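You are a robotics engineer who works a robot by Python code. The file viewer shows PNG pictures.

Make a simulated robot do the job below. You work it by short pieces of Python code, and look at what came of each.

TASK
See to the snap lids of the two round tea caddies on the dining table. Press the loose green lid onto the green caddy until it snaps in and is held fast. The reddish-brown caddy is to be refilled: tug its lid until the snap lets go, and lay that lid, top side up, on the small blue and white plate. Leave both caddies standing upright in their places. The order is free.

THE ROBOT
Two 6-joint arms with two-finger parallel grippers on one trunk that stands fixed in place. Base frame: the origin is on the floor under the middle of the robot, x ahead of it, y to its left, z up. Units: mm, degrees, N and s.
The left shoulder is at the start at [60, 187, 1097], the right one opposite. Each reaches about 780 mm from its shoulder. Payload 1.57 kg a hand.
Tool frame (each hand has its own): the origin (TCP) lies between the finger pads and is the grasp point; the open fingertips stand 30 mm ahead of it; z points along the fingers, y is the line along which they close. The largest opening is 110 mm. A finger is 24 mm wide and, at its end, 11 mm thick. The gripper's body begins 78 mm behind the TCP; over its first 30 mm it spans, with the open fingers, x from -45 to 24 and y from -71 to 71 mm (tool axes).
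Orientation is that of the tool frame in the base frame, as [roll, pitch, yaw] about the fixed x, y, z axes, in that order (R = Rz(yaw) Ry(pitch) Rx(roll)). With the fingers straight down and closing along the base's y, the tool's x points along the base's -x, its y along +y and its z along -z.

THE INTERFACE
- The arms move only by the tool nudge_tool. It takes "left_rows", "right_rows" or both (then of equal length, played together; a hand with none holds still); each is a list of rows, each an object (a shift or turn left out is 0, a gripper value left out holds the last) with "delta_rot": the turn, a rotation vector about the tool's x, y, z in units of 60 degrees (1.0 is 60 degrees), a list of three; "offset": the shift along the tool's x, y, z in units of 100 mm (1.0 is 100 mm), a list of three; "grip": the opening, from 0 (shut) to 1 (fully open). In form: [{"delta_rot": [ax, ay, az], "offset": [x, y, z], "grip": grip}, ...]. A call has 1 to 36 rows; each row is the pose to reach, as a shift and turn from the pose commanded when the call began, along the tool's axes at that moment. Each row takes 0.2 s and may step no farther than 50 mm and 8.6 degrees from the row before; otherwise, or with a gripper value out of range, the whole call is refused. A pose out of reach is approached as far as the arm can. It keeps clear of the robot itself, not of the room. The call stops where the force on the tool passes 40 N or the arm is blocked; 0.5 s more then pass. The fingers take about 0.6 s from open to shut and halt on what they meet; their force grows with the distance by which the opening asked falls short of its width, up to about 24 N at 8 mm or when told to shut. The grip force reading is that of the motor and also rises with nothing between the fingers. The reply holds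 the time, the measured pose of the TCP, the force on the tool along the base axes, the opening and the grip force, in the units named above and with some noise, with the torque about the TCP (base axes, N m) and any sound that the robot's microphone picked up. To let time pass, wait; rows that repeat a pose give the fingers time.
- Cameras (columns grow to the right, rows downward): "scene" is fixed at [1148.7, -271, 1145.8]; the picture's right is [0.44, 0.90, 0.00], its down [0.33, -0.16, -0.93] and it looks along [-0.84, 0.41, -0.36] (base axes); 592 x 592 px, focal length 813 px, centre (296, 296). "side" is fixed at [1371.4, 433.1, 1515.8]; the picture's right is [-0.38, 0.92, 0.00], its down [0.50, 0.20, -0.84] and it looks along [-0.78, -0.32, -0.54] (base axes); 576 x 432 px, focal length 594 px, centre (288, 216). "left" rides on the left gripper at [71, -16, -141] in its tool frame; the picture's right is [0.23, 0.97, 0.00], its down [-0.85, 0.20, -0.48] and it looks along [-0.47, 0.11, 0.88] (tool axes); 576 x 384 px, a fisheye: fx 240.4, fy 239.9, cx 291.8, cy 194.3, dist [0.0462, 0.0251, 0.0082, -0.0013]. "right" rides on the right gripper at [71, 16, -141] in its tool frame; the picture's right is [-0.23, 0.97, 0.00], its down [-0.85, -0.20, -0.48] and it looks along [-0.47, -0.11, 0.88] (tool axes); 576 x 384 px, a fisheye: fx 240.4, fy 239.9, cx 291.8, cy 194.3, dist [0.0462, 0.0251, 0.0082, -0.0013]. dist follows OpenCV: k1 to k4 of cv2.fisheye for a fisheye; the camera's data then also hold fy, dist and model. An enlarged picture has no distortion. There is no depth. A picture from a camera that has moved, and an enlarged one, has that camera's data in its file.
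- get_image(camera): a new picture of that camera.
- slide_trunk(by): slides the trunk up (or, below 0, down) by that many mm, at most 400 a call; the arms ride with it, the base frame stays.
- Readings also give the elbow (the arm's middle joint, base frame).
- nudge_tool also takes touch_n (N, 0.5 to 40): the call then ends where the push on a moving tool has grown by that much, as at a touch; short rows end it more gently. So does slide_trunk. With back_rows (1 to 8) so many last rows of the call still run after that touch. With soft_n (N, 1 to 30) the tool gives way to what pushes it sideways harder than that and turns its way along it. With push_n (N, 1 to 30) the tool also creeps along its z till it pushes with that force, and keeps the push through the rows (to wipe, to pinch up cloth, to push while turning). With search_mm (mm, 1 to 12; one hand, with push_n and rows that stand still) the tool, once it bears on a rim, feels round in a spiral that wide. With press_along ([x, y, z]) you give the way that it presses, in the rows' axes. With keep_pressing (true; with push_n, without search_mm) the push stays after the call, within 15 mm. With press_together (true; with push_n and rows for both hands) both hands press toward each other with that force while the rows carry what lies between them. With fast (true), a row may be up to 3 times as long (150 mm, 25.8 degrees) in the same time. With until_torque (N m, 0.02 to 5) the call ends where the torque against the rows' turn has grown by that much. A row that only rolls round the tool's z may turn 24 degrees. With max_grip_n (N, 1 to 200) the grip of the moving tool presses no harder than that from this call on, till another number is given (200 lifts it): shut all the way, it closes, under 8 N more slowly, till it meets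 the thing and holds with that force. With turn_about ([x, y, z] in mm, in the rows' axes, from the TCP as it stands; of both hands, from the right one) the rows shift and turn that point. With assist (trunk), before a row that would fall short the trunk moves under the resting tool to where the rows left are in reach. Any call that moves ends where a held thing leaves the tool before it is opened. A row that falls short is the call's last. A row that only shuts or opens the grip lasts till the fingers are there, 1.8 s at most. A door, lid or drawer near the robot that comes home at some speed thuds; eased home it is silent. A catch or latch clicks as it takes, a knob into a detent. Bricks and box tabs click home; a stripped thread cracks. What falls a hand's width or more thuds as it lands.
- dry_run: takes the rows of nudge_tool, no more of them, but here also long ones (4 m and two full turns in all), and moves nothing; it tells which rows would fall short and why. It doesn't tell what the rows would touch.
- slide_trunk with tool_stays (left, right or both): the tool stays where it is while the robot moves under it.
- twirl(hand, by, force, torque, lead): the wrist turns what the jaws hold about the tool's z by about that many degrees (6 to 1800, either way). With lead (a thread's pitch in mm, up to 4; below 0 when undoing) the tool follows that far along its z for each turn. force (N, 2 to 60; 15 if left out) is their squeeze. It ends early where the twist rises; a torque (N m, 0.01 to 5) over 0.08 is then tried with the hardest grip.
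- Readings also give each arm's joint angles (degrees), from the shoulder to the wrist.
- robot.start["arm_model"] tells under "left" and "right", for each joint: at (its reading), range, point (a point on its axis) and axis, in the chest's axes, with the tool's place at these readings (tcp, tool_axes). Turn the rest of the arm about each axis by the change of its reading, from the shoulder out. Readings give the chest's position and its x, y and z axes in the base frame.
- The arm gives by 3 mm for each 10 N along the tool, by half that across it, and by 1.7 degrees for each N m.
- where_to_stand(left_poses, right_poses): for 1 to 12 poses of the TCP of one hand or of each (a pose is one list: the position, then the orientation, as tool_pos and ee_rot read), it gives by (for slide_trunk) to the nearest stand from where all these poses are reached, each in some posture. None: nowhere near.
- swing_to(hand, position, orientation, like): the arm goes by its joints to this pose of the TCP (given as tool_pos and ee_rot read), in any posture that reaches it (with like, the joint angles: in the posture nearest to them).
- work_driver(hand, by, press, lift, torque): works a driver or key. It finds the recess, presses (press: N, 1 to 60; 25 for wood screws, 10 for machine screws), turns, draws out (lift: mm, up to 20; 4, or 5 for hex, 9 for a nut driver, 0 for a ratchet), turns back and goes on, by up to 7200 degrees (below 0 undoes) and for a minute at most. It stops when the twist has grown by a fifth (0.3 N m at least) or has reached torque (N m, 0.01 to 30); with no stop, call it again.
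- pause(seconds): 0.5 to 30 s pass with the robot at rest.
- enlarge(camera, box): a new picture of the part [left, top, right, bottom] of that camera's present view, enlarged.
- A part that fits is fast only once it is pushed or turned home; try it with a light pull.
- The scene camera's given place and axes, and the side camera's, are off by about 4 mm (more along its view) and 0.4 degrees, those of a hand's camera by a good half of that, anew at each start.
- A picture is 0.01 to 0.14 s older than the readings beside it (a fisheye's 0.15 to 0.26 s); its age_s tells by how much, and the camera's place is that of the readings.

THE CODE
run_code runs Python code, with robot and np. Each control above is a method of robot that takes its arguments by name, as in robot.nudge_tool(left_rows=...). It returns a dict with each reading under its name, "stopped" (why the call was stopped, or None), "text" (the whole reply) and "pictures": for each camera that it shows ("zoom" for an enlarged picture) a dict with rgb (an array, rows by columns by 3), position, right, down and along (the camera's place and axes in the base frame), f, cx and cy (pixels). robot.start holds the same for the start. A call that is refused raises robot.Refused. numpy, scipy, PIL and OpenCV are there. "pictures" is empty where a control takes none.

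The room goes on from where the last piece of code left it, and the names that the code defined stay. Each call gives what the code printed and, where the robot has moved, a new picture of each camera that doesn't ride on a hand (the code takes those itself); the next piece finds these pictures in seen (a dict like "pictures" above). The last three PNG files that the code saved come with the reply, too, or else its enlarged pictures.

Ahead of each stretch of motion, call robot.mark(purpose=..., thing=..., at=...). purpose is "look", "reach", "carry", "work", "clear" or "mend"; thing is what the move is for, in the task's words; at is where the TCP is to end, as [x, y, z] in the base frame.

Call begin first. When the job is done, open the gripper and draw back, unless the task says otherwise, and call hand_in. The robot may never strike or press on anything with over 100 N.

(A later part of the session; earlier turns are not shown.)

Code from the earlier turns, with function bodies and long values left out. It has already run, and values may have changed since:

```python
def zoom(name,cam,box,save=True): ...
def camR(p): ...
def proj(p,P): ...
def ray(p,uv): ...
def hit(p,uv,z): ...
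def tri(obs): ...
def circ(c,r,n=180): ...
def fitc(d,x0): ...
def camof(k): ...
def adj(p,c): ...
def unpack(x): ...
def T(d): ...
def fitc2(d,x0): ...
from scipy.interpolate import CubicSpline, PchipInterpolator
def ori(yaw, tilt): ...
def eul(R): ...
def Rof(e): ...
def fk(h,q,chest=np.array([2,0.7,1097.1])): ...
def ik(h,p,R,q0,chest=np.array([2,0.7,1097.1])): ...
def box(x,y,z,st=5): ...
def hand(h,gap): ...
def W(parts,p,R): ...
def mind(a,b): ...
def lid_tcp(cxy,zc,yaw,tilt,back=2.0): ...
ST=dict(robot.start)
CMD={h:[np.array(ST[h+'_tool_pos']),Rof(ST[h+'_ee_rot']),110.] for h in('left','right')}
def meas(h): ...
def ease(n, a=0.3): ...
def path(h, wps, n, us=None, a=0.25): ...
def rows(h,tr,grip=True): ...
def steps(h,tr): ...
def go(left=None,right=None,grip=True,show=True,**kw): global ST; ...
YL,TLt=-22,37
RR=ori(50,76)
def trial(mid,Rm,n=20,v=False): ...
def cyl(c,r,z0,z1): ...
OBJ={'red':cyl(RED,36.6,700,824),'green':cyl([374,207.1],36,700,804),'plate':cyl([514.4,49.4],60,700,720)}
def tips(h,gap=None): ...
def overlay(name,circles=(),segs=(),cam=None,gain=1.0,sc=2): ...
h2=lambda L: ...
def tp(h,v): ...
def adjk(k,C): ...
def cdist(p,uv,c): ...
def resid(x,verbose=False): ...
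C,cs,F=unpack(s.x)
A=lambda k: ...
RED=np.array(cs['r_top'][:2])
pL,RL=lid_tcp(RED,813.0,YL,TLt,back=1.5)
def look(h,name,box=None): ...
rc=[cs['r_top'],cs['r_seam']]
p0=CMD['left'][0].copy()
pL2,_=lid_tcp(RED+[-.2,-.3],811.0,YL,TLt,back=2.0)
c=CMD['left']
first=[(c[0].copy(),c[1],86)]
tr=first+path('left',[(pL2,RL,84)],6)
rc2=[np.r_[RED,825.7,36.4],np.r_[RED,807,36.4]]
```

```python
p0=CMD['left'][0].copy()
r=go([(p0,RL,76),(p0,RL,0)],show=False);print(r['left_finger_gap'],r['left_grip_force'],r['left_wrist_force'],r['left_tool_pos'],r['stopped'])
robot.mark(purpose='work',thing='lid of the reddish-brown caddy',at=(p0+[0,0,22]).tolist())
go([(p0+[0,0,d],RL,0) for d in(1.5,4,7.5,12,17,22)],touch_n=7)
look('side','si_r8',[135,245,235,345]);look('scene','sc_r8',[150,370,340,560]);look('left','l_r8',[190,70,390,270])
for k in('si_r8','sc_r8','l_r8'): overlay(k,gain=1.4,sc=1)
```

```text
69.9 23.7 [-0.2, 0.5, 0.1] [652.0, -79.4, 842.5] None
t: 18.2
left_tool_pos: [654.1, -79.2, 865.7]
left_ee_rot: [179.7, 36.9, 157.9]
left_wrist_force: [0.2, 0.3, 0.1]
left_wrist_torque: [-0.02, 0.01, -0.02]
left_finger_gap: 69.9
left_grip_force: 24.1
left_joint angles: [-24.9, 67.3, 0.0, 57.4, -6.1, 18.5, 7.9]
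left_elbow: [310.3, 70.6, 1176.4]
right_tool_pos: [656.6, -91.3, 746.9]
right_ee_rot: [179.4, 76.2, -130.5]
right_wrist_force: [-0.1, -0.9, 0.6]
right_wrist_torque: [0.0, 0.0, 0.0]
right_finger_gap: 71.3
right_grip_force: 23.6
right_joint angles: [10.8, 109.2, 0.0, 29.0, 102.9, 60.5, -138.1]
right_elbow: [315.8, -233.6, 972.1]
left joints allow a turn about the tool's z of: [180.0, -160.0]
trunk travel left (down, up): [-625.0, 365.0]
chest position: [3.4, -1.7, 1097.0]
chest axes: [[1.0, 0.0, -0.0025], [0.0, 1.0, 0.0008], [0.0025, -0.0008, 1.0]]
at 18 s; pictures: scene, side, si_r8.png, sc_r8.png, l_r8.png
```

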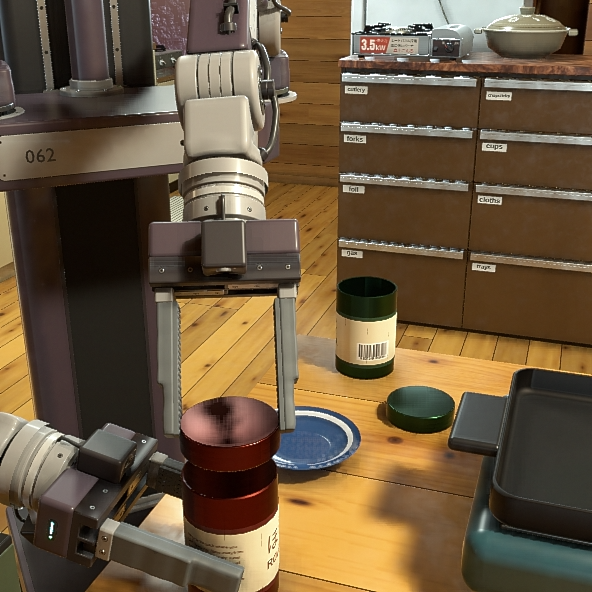

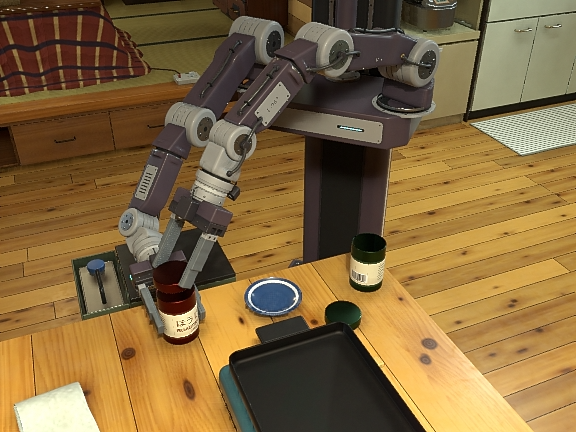

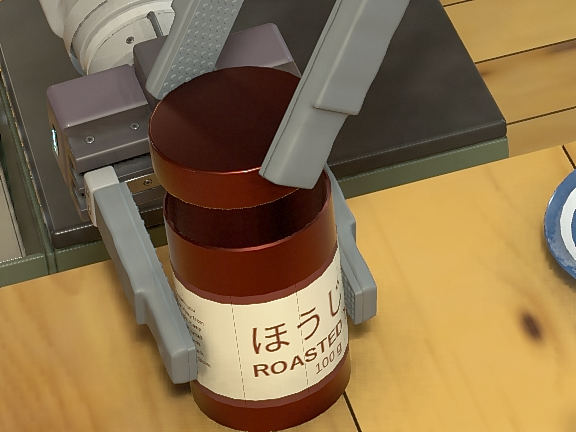

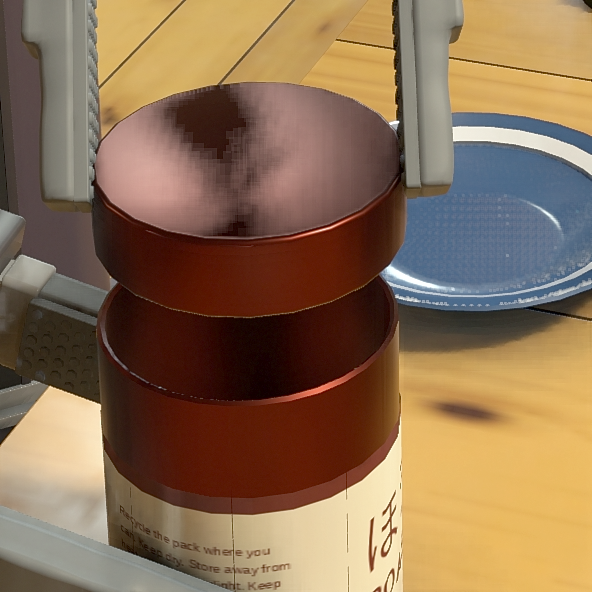

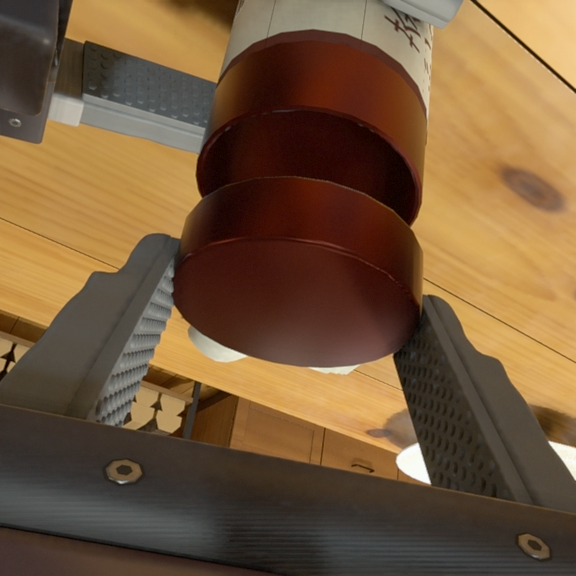

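```python
pm,Rm=meas('left')
lidtop=np.r_[RED+[-.2,-.3],825.7]+(pm-np.array([652.0,-79.4,842.5]))
rc3=[np.r_[lidtop,36.4],np.r_[lidtop-[0,0,18.7],36.4],np.r_[RED,804.8,35.8]]
for k in('si_r8','sc_r8','l_r8'): overlay(k,rc3,cam=A(k),gain=1.4)
print(lidtop,Rm.T@(lidtop-pm))
PL=np.array(cs['p_rim'][:2])
offT=Rm.T@(lidtop-pm)
for yaw in(-22,-17,-10):
    Rp=ori(yaw,37);pP=np.r_[PL,710.5+18.7]-Rp@offT
    q=ST['left_joint angles']
    tr=path('left',[(np.array([590,-20,862.]),ori((yaw-22)/2,37),0),(pP+[12,-11,55],Rp,0),(pP+[0,0,8],Rp,0)],12)
    print(yaw,pP)
    for p,R,g in tr+[(pP,Rp,0)]:
        q,e=ik('left',p,R,q);print('  ',p.round(),q.round(),round(e,1))
```

```text
[665.45427801 -82.63420142 848.9       ] [ 0.64110978  0.98237577 20.53234728]
-22 [504.92224981  53.12073613 745.98369114]
   [652. -77. 864.] [-25.  68.   0.  58.  -5.  18.   7.] 0.0
   [641. -67. 864.] [-24.  64.   0.  65.  -5.  14.   7.] 0.0
   [622. -49. 864.] [-23.  60.   0.  76.  -5.   8.   6.] 0.0
   [602. -31. 863.] [-22.  56.   0.  86.   3.   2.  -3.] 0.0
   [583. -13. 861.] [-21.  52.   0.  94. -13.  -4.  12.] 0.0
   [562.   4. 851.] [-19.  51.   0. 102. -10. -10.   8.] 0.0
   [542.  21. 835.] [-18.  51.   0. 108.  -9. -16.   5.] 0.0
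   [525.  35. 815.] [-17.  53.   0. 113.  -9. -22.   4.] 0.0
   [514.  44. 795.] [-16.  56.   0. 115.  -9. -27.   2.] 0.0
   [508.  51. 771.] [-15.  60.   0. 114.  -8. -31.   1.] 0.0
   [505.  53. 757.] [-15.  63.   0. 114.  -8. -33.   1.] 0.0
   [505.  53. 754.] [-14.  63.   0. 113.  -8. -33.   1.] 0.0
   [505.  53. 746.] [-14.  65.   0. 112.  -8. -34.   1.] 0.0
-17 [504.65810814  52.118084   745.98369114]
   [652. -77. 864.] [-25.  68.   0.  58.  -5.  18.   7.] 0.0
   [641. -67. 864.] [-24.  64.   0.  65.  -7.  14.   9.] 0.0
   [622. -49. 864.] [-24.  60.   0.  76. -12.   8.  14.] 0.0
   [602. -31. 863.] [-23.  56.   0.  86. -41.   2.  43.] 0.0
   [583. -14. 861.] [ -22.   52.    0.   94. -157.    4.  159.] 0.0
   [562.   4. 851.] [ -21.   51.    0.  101. -164.    9.  167.] 3.0
   [542.  20. 835.] [ -21.   51.    0.  107. -164.   15.  168.] 7.5
   [525.  34. 815.] [ -21.   53.    0.  111. -164.   21.  168.] 11.7
   [514.  43. 795.] [ -21.   56.    0.  113. -164.   25.  169.] 15.5
   [507.  50. 771.] [ -22.   60.    0.  113. -164.   29.  170.] 18.5
   [505.  52. 757.] [ -22.   62.    0.  112. -164.   30.  170.] 19.8
   [505.  52. 754.] [ -22.   63.    0.  112. -164.   31.  170.] 20.0
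   [505.  52. 746.] [ -22.   64.    0.  111. -164.   31.  170.] 20.3
-10 [504.43713089  50.68384329 745.98369114]
   [652. -77. 864.] [-25.  68.   0.  58.  -6.  18.   8.] 0.0
   [641. -67. 864.] [-25.  64.   0.  65.  -9.  14.  12.] 0.0
   [622. -49. 864.] [-24.  60.   0.  76. -21.   8.  25.] 0.0
   [602. -31. 863.] [-24.  56.   0.  85. -61.   4.  67.] 0.0
   [583. -14. 861.] [ -23.   53.    0.   94. -123.    5.  129.] 0.0
   [562.   3. 851.] [ -23.   51.    0.  101. -148.   10.  156.] 0.0
   [542.  19. 835.] [ -22.   51.    0.  108. -157.   17.  166.] 0.0
   [525.  33. 815.] [ -22.   53.    0.  112. -161.   22.  172.] 0.3
   [514.  42. 795.] [ -22.   56.    0.  113. -161.   26.  172.] 4.9
   [507.  48. 771.] [ -22.   60.    0.  113. -161.   29.  172.] 8.9
   [505.  50. 757.] [ -22.   62.    0.  112. -161.   30.  172.] 10.8
   [504.  51. 754.] [ -22.   63.    0.  111. -161.   31.  172.] 11.1
   [504.  51. 746.] [ -22.   64.    0.  110. -161.   31.  172.] 11.6
at 18 s; pictures: si_r8.png, sc_r8.png, l_r8.png
```

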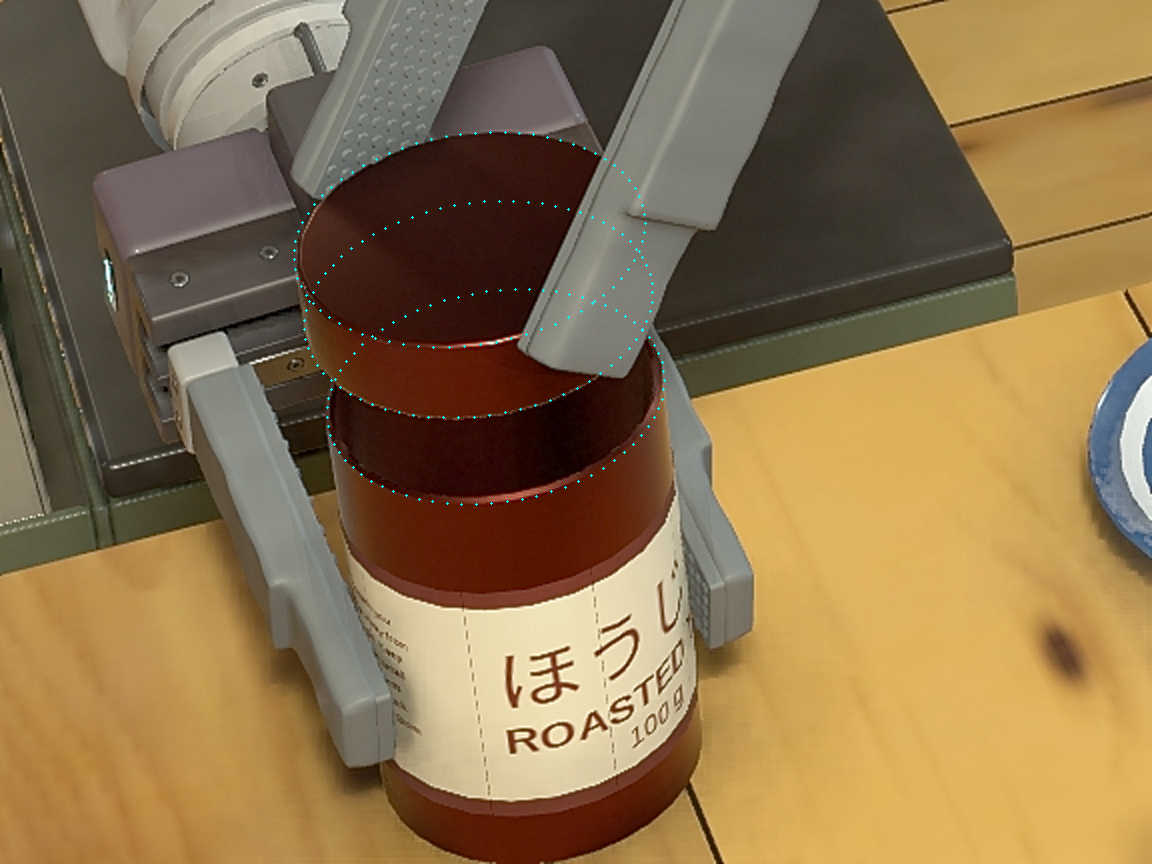

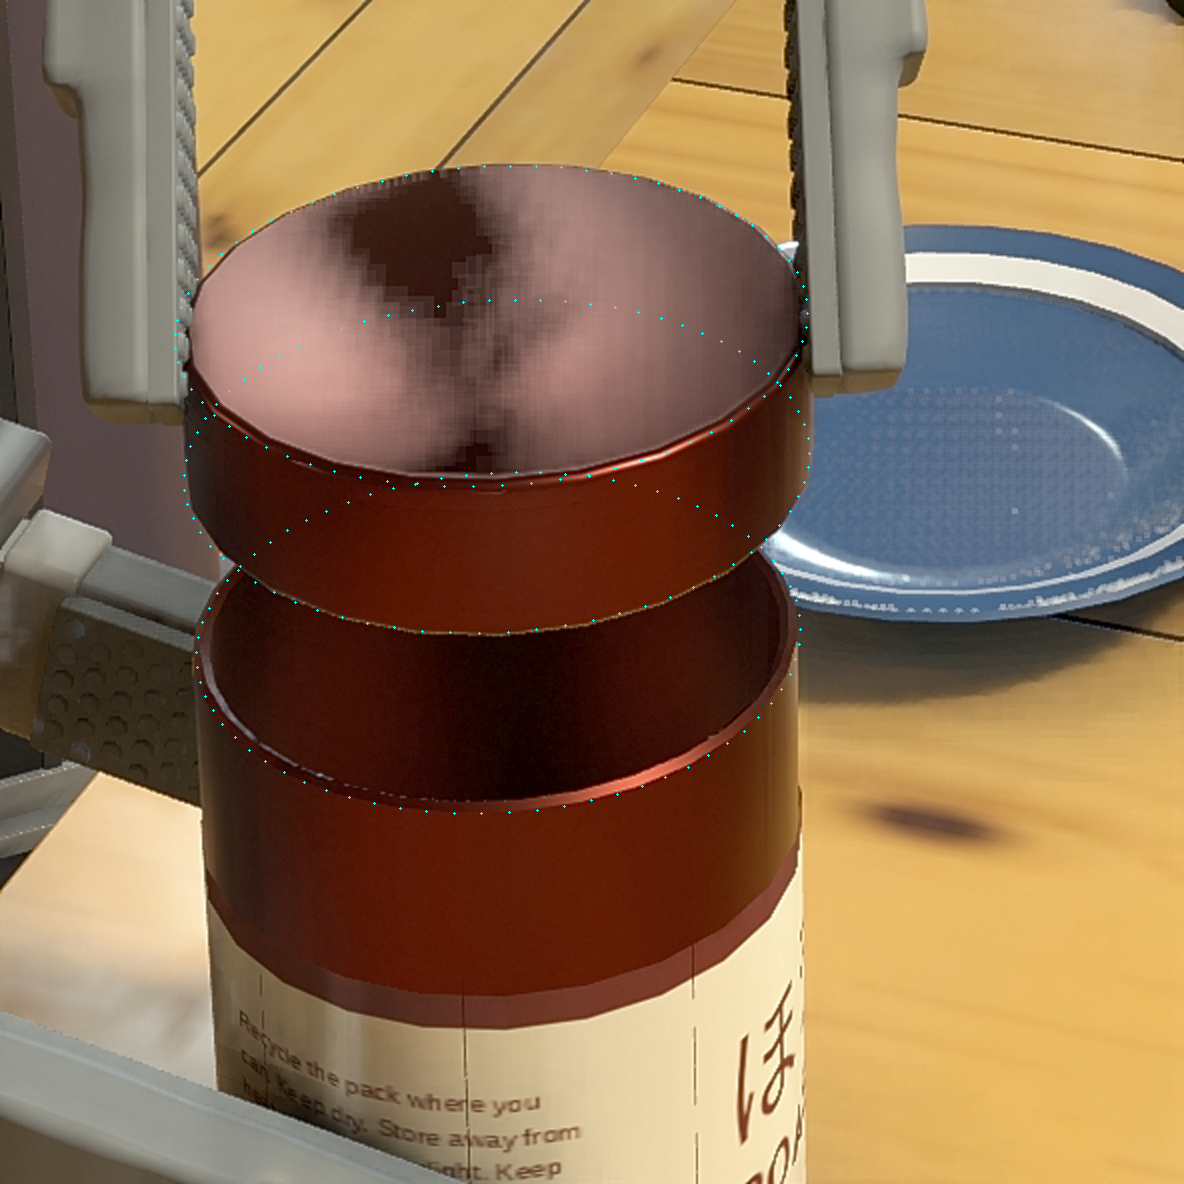

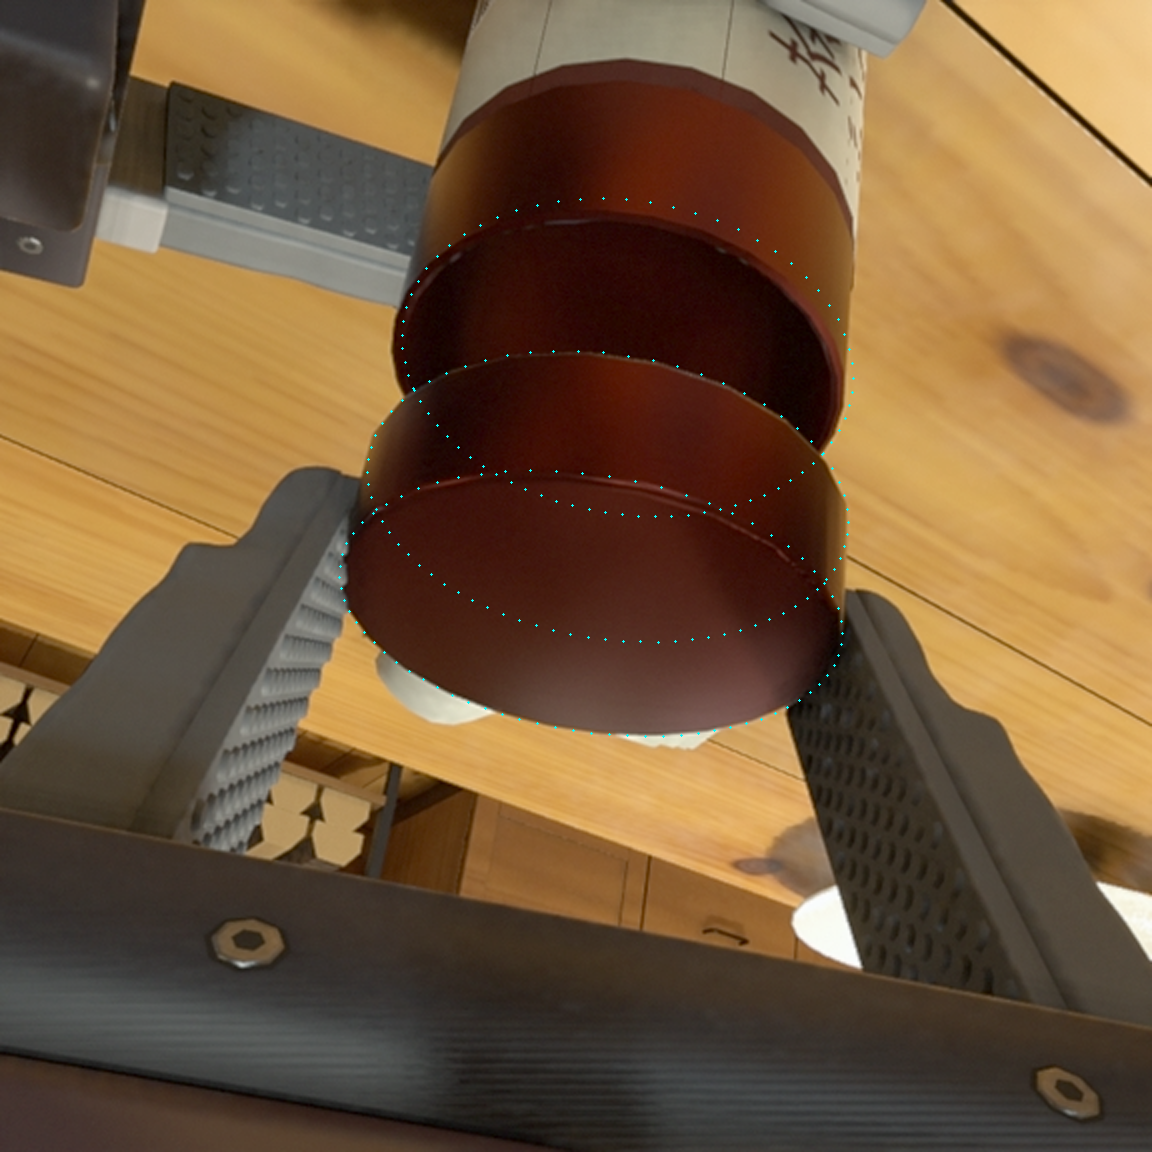

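```python
SH=np.array([62.0,185.1])
def head(p): return np.degrees(np.arctan2(p[1]-SH[1],p[0]-SH[0]))
CMD['left'][0]=pm.copy()
yp=head(PL);Rp=ori(yp,37);pP=np.r_[PL,710.5+18.7]-Rp@np.array([0.6,0,20.5]);print(yp,pP)
tr=path('left',[(np.array([595,-22,863.]),RL,0),(pP+[14,-13,60],RL,0),(pP+[0,0,12],RL,0)],13)
w=[.25,.65,1]+[1]*10
trL=[(p,ori(-22*(1-w[i])+w[i]*head(p),37),0) for i,(p,R,g) in enumerate(tr)]
pRo=CMD['right'][0].copy();endR=pRo-115*RR[:,2]+[0,0,25]
trR=[(pRo,RR,g) for g in(74,84,98,110)]
CMD['right'][2]=110
trR+=path('right',[(pRo-60*RR[:,2]+[0,0,3],RR,110),(endR,RR,110)],9)
q=ST['left_joint angles'];q2=ST['right_joint angles']
for (p,R,g),(p2,R2,g2) in zip(trL,trR):
    q,e=ik('left',p,R,q,np.array([3.4,-1.7,1097]));q2,e2=ik('right',p2,R2,q2)
    wl=W(hand('left',70),p,R);c=p+R@[0.6,0,20.5];wl['lid']=cyl(c,36.4,c[2]-19,c[2])
    print(p.round(),q.round(),q2.round(),round(e+e2,1),mind(wl,W(hand('right',g2),p2,R2))[0][0],mind(wl,{'red':cyl(RED,36,700,806),'green':OBJ['green']})[0])
d=robot.dry_run(left_rows=rows('left',trL),right_rows=rows('right',trR));print(d['text'])
if 'fall short' not in d['text']:
    robot.mark(purpose='carry',thing='lid of the reddish-brown caddy, to the small blue and white plate',at=pP.tolist())
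    go(trL,trR)
    look('side','si_p2',[225,250,325,350]);look('scene','sc_p2',[240,365,370,495]);look('left','l_p2',[170,40,410,280])
    pm,Rm=meas('left');c=pm+Rm@[0.6,0,20.5];print(c)
    cc=[np.r_[c,36.4],np.r_[c-[0,0,18.7],36.4],cs['p_rim']]
    for k in('si_p2','sc_p2','l_p2'): overlay(k,cc,cam=A(k),gain=1.3)
```

```text
-16.60938371972211 [504.90917397  52.98405196 745.93311697]
[653. -78. 866.] [-24.  67.   0.  58.  -4.  18.   5.] [  11.  111.    0.   26.  102.   60. -136.] 0.0 40.4 (np.float64(24.3), 'lid', 'red')
[644. -69. 866.] [-24.  65.   0.  64.  -2.  14.   2.] [  11.  111.    0.   26.  102.   60. -136.] 0.0 41.0 (np.float64(23.9), 'lid', 'red')
[629. -53. 865.] [-23.  60.   0.  74.   0.   9.  -0.] [  11.  111.    0.   26.  102.   60. -136.] 0.0 42.8 (np.float64(23.4), 'lid', 'red')
[610. -36. 864.] [-22.  56.   0.  83.   1.   3.  -1.] [  11.  111.    0.   26.  102.   60. -136.] 0.0 53.0 (np.float64(22.5), 'lid', 'red')
[593. -20. 863.] [-21.  53.   0.  91.  -2.  -1.   2.] [  11.  110.    0.   28.  102.   60. -138.] 0.0 61.2 (np.float64(25.6), 'lid', 'red')
[574.  -4. 857.] [-20.  51.   0.  99.  -0.  -7.   0.] [  13.  106.    0.   37.  104.   62. -143.] 0.0 60.7 (np.float64(39.9), 'lid', 'red')
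[554.  12. 845.] [-19.  50.   0. 105.  -0. -13.   0.] [  15.  102.    0.   46.  104.   65. -147.] 0.0 60.3 (np.float64(61.2), 'lid', 'red')
[536.  26. 829.] [-19.  51.   0. 111.  -0. -19.   0.] [  17.   98.    0.   52.  104.   67. -151.] 0.0 66.9 (np.float64(83.7), 'lid', 'red')
[522.  37. 812.] [-18.  53.   0. 114.  -0. -24.   0.] [  19.   96.    0.   58.  103.   68. -153.] 0.0 80.9 (np.float64(93.8), 'cam', 'green')
[513.  45. 793.] [-17.  56.   0. 115.  -0. -28.   0.] [  21.   93.    0.   63.  102.   69. -156.] 0.0 94.0 (np.float64(79.8), 'cam', 'green')
[507.  51. 772.] [-17.  60.   0. 115.  -0. -32.   0.] [  23.   90.    0.   68.  100.   71. -157.] 0.0 111.0 (np.float64(71.2), 'body', 'green')
[505.  53. 760.] [-17.  62.   0. 115.  -0. -33.   0.] [  24.   87.    0.   71.   99.   71. -158.] 0.0 123.4 (np.float64(62.0), 'body', 'green')
[505.  53. 758.] [-17.  62.   0. 115.  -0. -34.   0.] [  25.   87.    0.   72.   99.   71. -158.] 0.0 126.0 (np.float64(60.5), 'body', 'green')
every row is in reach
t: 21.6
left_tool_pos: [504.9, 52.4, 756.9]
left_ee_rot: [-179.8, 36.9, 163.3]
left_wrist_force: [-0.4, -0.5, -0.1]
left_wrist_torque: [0.01, 0.04, -0.01]
left_finger_gap: 69.9
left_grip_force: 24.2
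left_joint angles: [-16.8, 62.1, 0.0, 114.6, -0.2, -33.7, 0.2]
left_elbow: [315.7, 110.5, 1202.7]
right_tool_pos: [585.1, -177.3, 798.2]
right_ee_rot: [178.5, 76.3, -131.3]
right_wrist_force: [-0.2, -0.4, 0.4]
right_wrist_torque: [0.0, -0.03, 0.03]
right_finger_gap: 109.9
right_grip_force: 0.1
right_joint angles: [24.5, 86.8, 0.0, 71.9, 99.2, 71.7, -158.1]
right_elbow: [320.8, -306.3, 1078.9]
left joints allow a turn about the tool's z of: [170.0, -170.0]
right joints allow a turn about the tool's z of: [330.0, -10.0]
trunk travel left (down, up): [-625.0, 365.0]
chest position: [2.8, -1.7, 1097.0]
chest axes: [[1.0, 0.0, -0.002], [0.0, 1.0, 0.0009], [0.002, -0.0009, 1.0]]
[516.20925952  48.93235013 740.14631224]
at 22 s; pictures: scene, side, si_p2.png, sc_p2.png, l_p2.png
```

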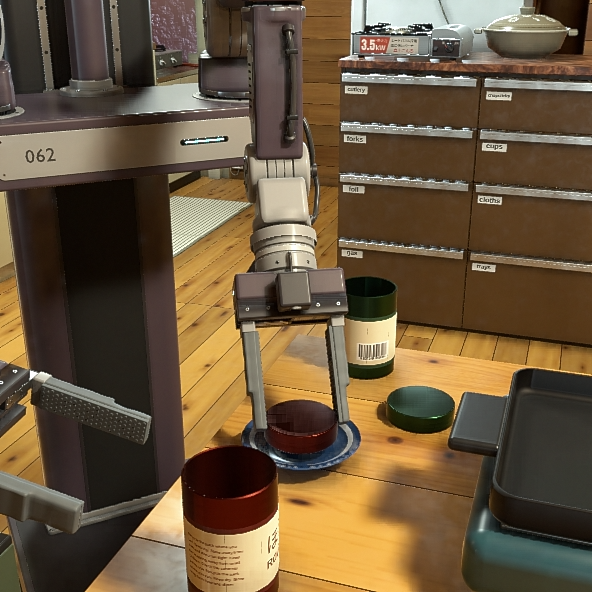

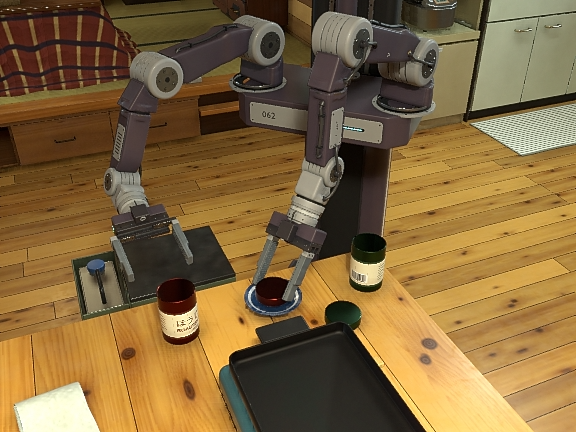

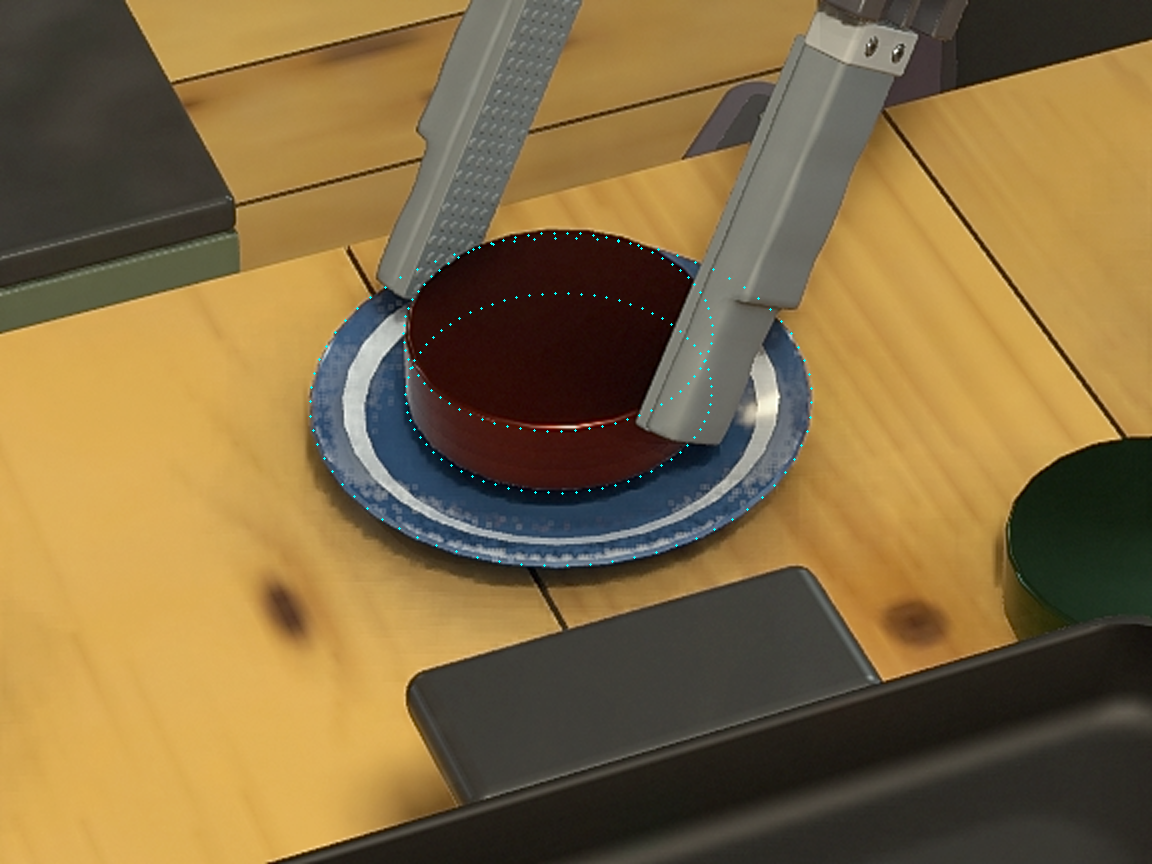

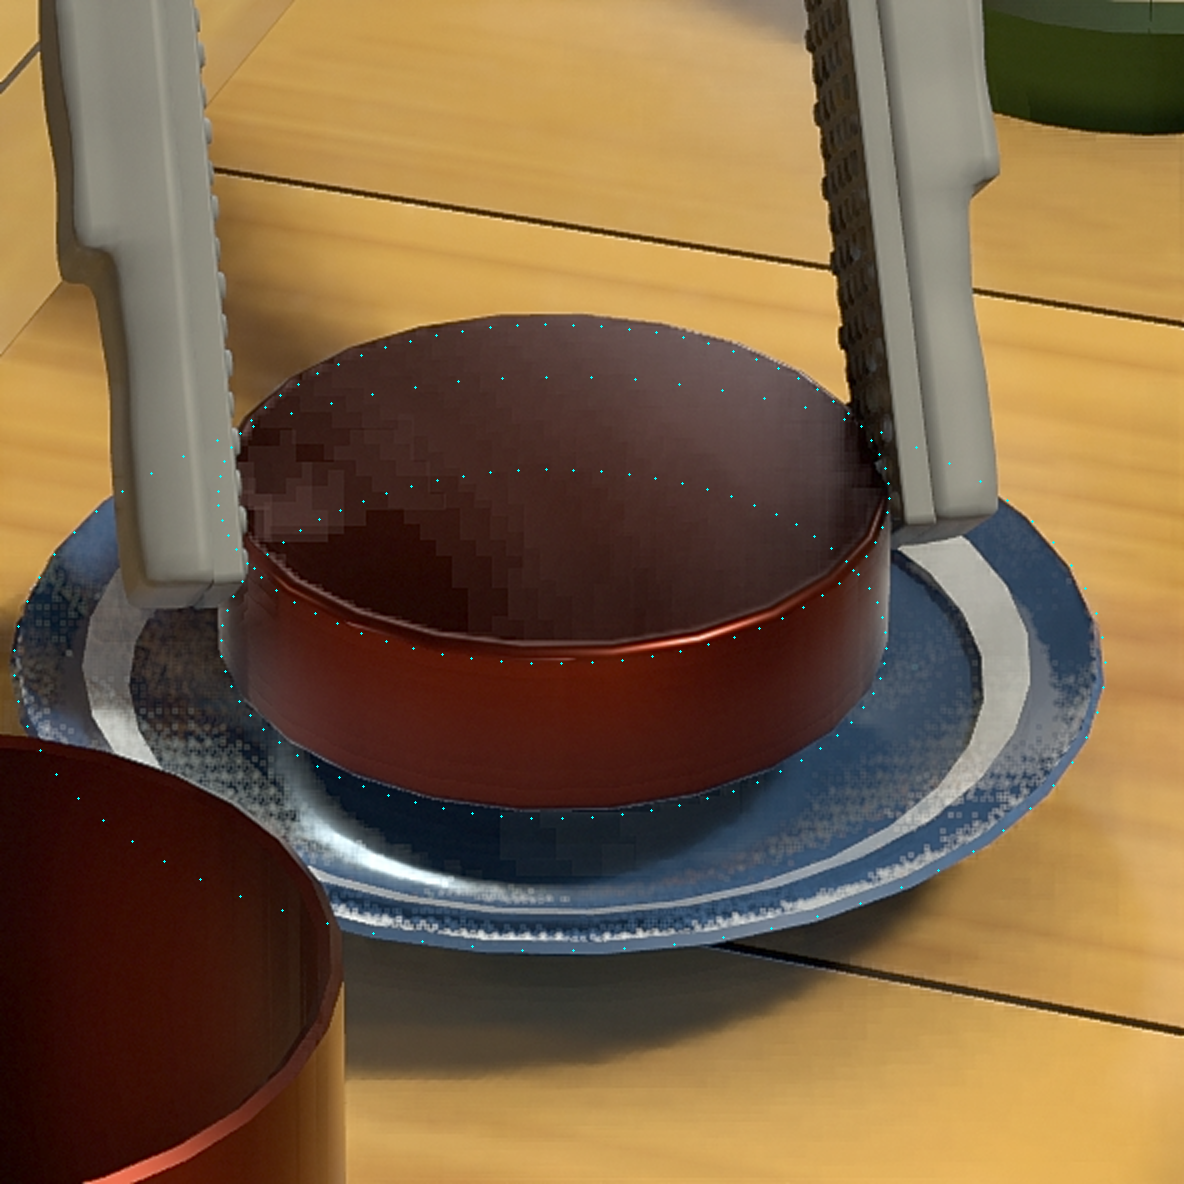

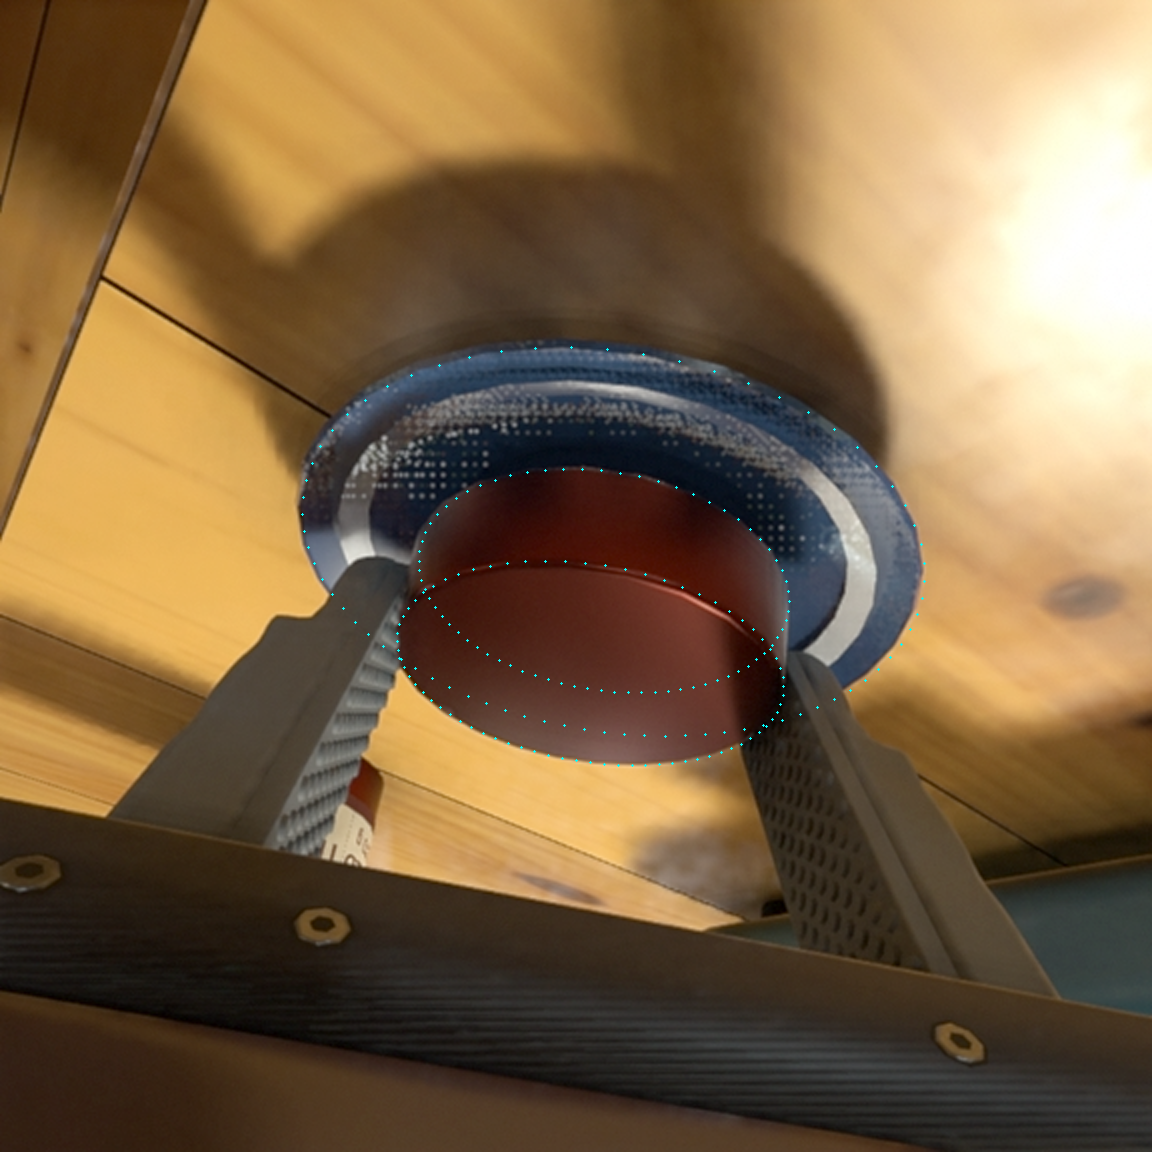

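```python
p0=CMD['left'][0].copy();R0=CMD['left'][1]
go([(p0-[0,0,d],R0,0) for d in(2.5,5,7,8.5,10,11.5,13,14.5,16)],touch_n=1.5)
look('scene','sc_p3',[240,365,370,495]);look('left','l_p3',[170,40,410,280])
pm,Rm=meas('left');c=pm+Rm@[0.6,0,20.5];print(c,tp('left',[12,0,30]))
for k in('sc_p3','l_p3'): overlay(k,gain=1.3)
```

```text
t: 23.3
left_tool_pos: [504.3, 55.1, 748.2]
left_ee_rot: [-179.8, 36.9, 163.3]
left_wrist_force: [-0.3, -0.7, -0.4]
left_wrist_torque: [-0.03, 0.01, -0.01]
left_finger_gap: 69.9
left_grip_force: 24.4
left_joint angles: [-16.5, 63.7, 0.0, 113.6, -0.4, -34.4, 0.2]
left_elbow: [317.0, 109.6, 1193.2]
right_tool_pos: [585.0, -177.4, 798.1]
right_ee_rot: [178.7, 76.2, -131.3]
right_wrist_force: [0.0, -0.8, 0.2]
right_wrist_torque: [0.0, 0.0, 0.05]
right_finger_gap: 109.9
right_grip_force: 0.1
right_joint angles: [24.5, 86.8, 0.0, 72.0, 99.3, 71.7, -158.2]
right_elbow: [320.8, -306.3, 1078.9]
left joints allow a turn about the tool's z of: [170.0, -170.0]
trunk travel left (down, up): [-625.0, 365.0]
chest position: [2.8, -1.8, 1097.0]
chest axes: [[1.0, 0.0, -0.0019], [0.0, 1.0, 0.0009], [0.0019, -0.0009, 1.0]]
stopped in row 6 (left hand): the force on the tool changed by as much as was asked; the commanded pose now lies on the row's line, as far along as the tool got
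[515.60925952  51.63235013 731.44631224] [512.33121112  52.58119035 717.0045637 ]
at 23 s; pictures: scene, side, sc_p3.png, l_p3.png
```

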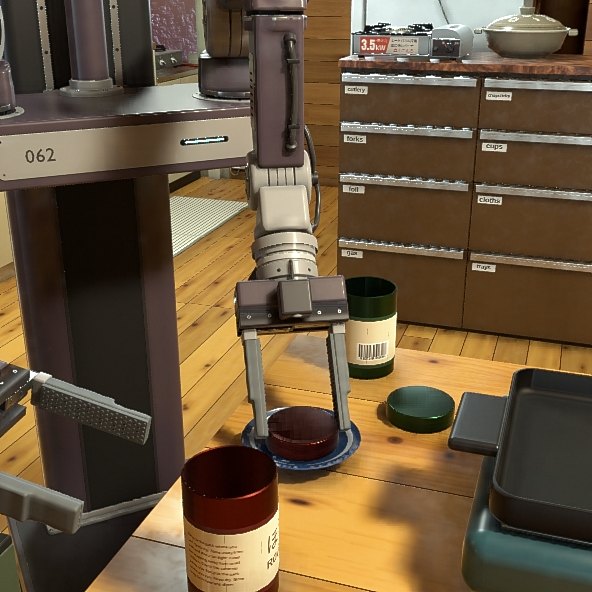

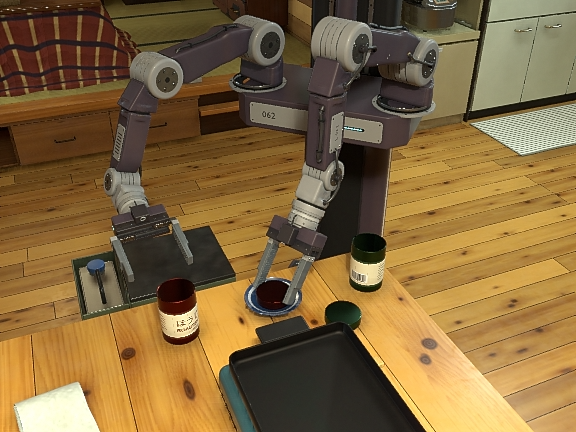

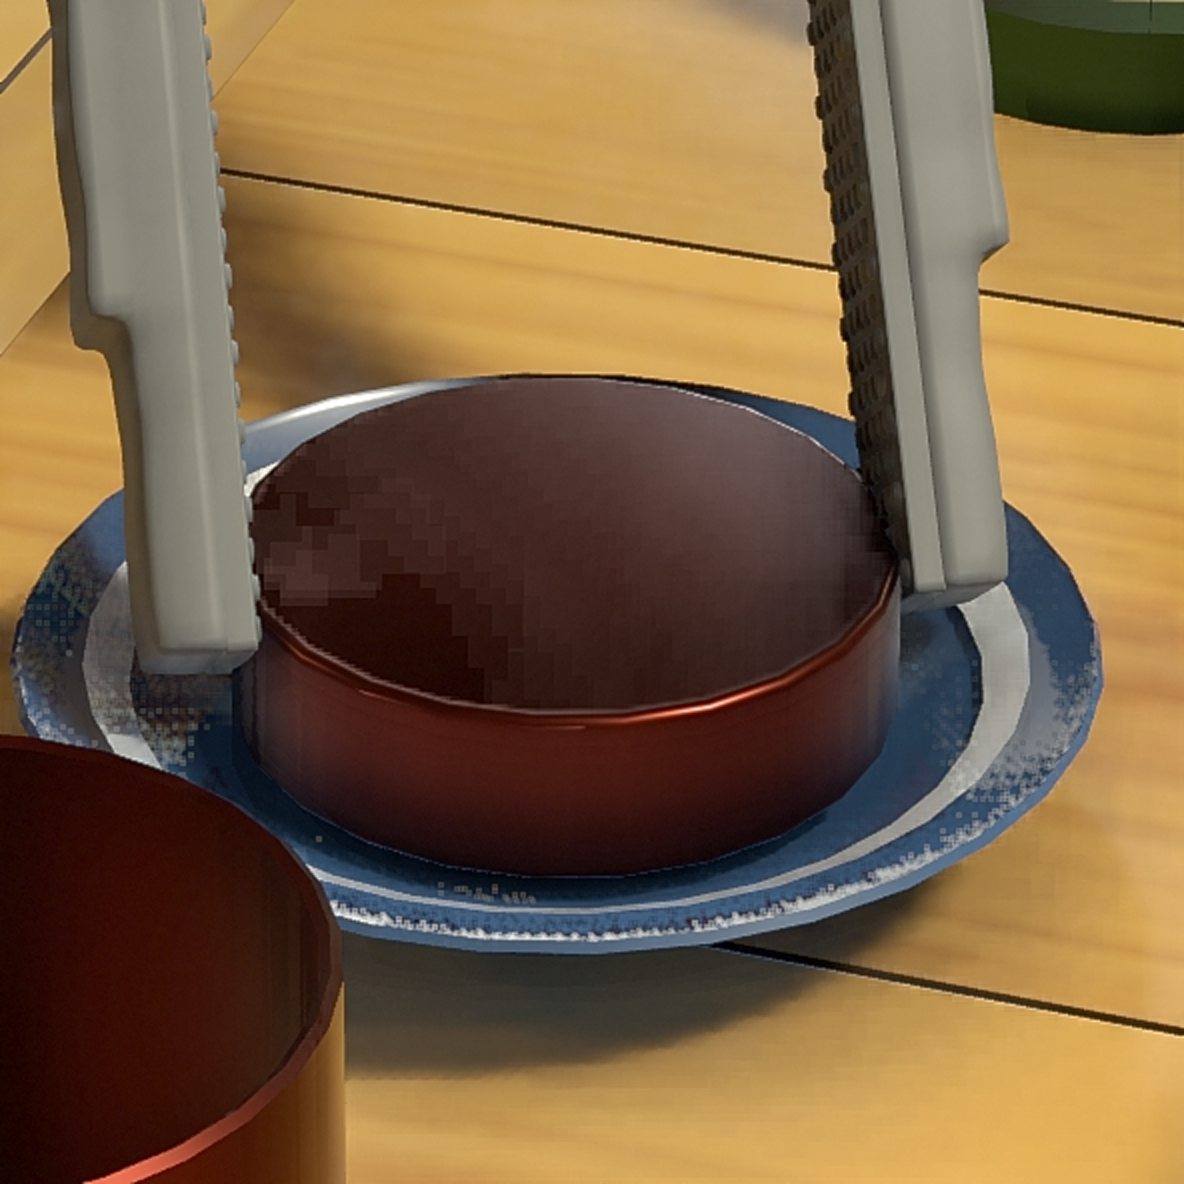

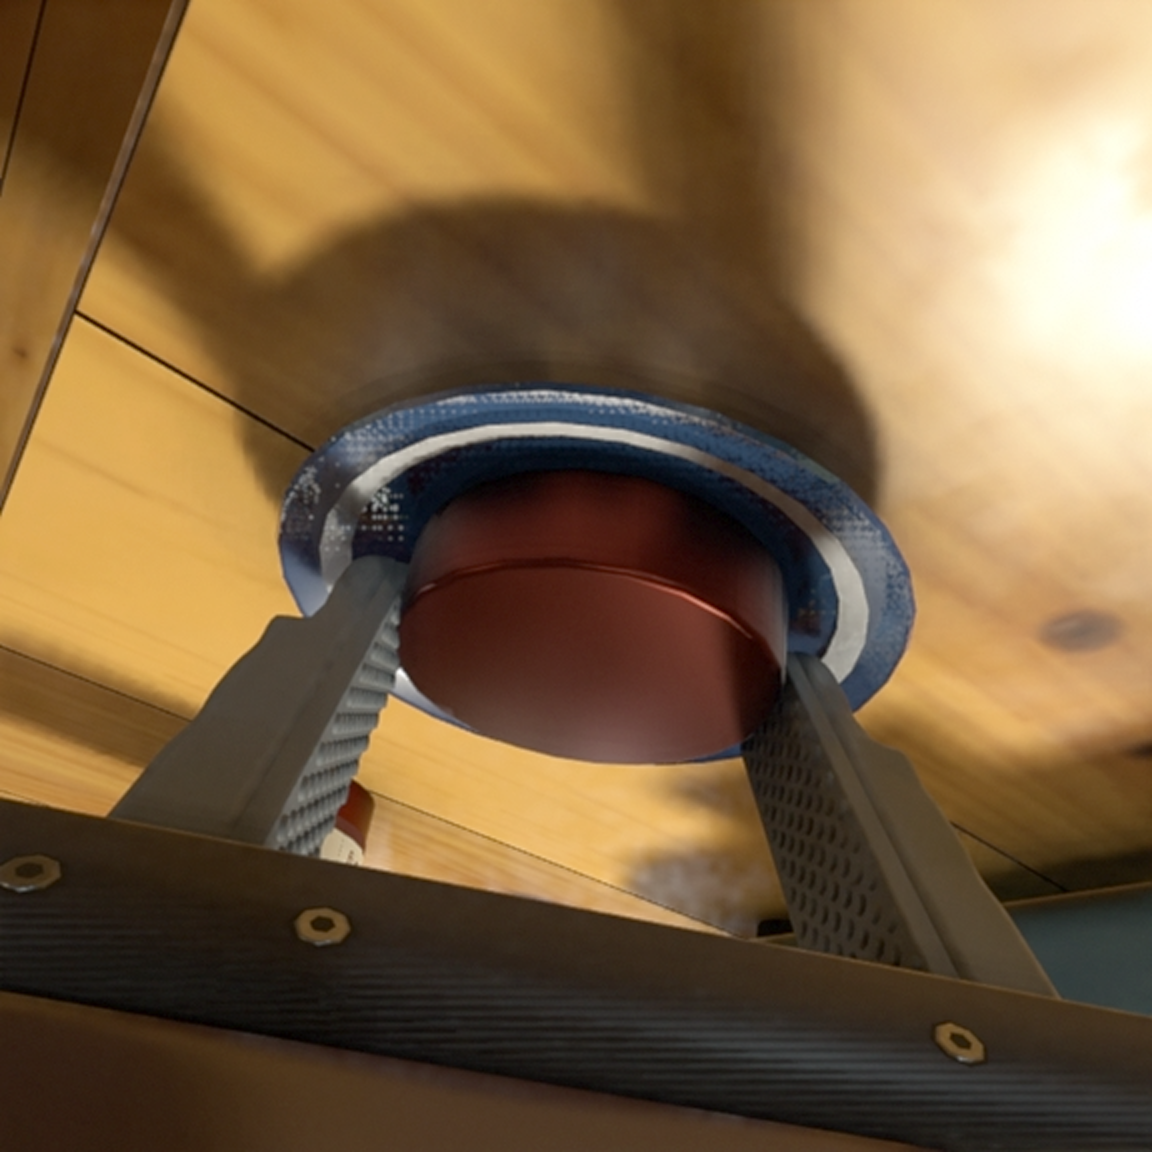

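```python
GL=np.array(cs['gl_top'][:2]);GC=np.array(cs['g_top'][:2])
p0=CMD['left'][0].copy();R0=ori(yp,37);CMD['left'][1]=R0
preG=np.r_[GL,768.]
base=path('left',[(p0+[-4,2,34],R0,0),(np.array([504,125,800.]),R0,0),(preG+[0,-8,14],R0,0),(preG,R0,0)],14)
s_=ease(14,.25)
tl=37*(1-PchipInterpolator([0,.12,.5,.85,1],[0,0.03,.55,.98,1])(s_))
trL=[(p,ori(head(p),t),76.5 if p[2]<775 and i<5 else 92) for i,((p,R,g),t) in enumerate(zip(base,tl))]
print(steps('left',trL))
q=ST['left_joint angles'];ob={'redlid':cyl(PL,37,710,731),'plate':OBJ['plate'],'green':cyl(GC,36,700,805),'glid':cyl(GL,36.5,700,719)}
for p,R,g in trL:
    q,e=ik('left',p,R,q,np.array([3,-1.7,1097]));wl=W(hand('left',g),p,R)
    print(p.round(),g,q.round(),round(e,1),[(k,mind(wl,{k:v})[0][0]) for k,v in ob.items()])
print(robot.dry_run(left_rows=rows('left',trL))['text'])
```

```text
(np.float64(22.3), np.float64(6.5))
[504.  55. 750.] 76.5 [-16.  64.   0. 114.  -0. -35.   0.] 0.0 [('redlid', np.float64(0.4)), ('plate', np.float64(1.3)), ('green', np.float64(53.0)), ('glid', np.float64(57.7))]
[503.  55. 758.] 76.5 [-16.  62.   0. 115.  -0. -34.   0.] 0.0 [('redlid', np.float64(1.1)), ('plate', np.float64(7.2)), ('green', np.float64(57.5)), ('glid', np.float64(62.0))]
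[501.  56. 774.] 76.5 [-16.  58.   0. 117.  -0. -31.   0.] 0.0 [('redlid', np.float64(12.7)), ('plate', np.float64(22.8)), ('green', np.float64(66.1)), ('glid', np.float64(66.6))]
[500.  59. 785.] 92 [-16.  55.   0. 116.  -0. -25.   0.] 0.0 [('redlid', np.float64(23.9)), ('plate', np.float64(33.1)), ('green', np.float64(72.7)), ('glid', np.float64(62.7))]
[501.  71. 791.] 92 [-15.  53.   0. 113.  -0. -14.   0.] 0.0 [('redlid', np.float64(28.5)), ('plate', np.float64(39.4)), ('green', np.float64(77.0)), ('glid', np.float64(56.5))]
[502.  92. 797.] 92 [-12.  52.   0. 109.  -1.  -3.   1.] 0.0 [('redlid', np.float64(33.3)), ('plate', np.float64(44.3)), ('green', np.float64(81.5)), ('glid', np.float64(49.0))]
[503. 114. 799.] 92 [ -9.  52.   0. 104.   0.   7.  -0.] 0.0 [('redlid', np.float64(36.3)), ('plate', np.float64(47.3)), ('green', np.float64(85.6)), ('glid', np.float64(48.3))]
[504. 132. 800.] 92 [-7. 53.  0. 98.  0. 17. -0.] 0.0 [('redlid', np.float64(37.2)), ('plate', np.float64(48.0)), ('green', np.float64(86.4)), ('glid', np.float64(49.0))]
[506. 151. 797.] 92 [-4. 56.  0. 91.  0. 27. -0.] 0.0 [('redlid', np.float64(38.3)), ('plate', np.float64(45.9)), ('green', np.float64(85.5)), ('glid', np.float64(46.9))]
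[507. 170. 792.] 92 [-2. 59.  0. 85.  0. 34. -0.] 0.0 [('redlid', np.float64(41.4)), ('plate', np.float64(42.0)), ('green', np.float64(85.9)), ('glid', np.float64(42.4))]
[508. 185. 785.] 92 [ 0. 61.  0. 82.  0. 37. -0.] 0.0 [('redlid', np.float64(48.6)), ('plate', np.float64(39.7)), ('green', np.float64(87.7)), ('glid', np.float64(35.9))]
[508. 194. 776.] 92 [ 1. 63.  0. 81.  0. 37. -0.] 0.0 [('redlid', np.float64(53.0)), ('plate', np.float64(38.1)), ('green', np.float64(86.9)), ('glid', np.float64(29.1))]
[508. 197. 769.] 92 [ 2. 64.  0. 80.  0. 36. -0.] 0.0 [('redlid', np.float64(54.5)), ('plate', np.float64(36.3)), ('green', np.float64(83.1)), ('glid', np.float64(24.3))]
[508. 198. 768.] 92 [ 2. 64.  0. 80.  0. 36. -0.] 0.0 [('redlid', np.float64(54.8)), ('plate', np.float64(36.1)), ('green', np.float64(82.5)), ('glid', np.float64(23.6))]
every row is in reach
at 23 s; pictures: scene, side
```

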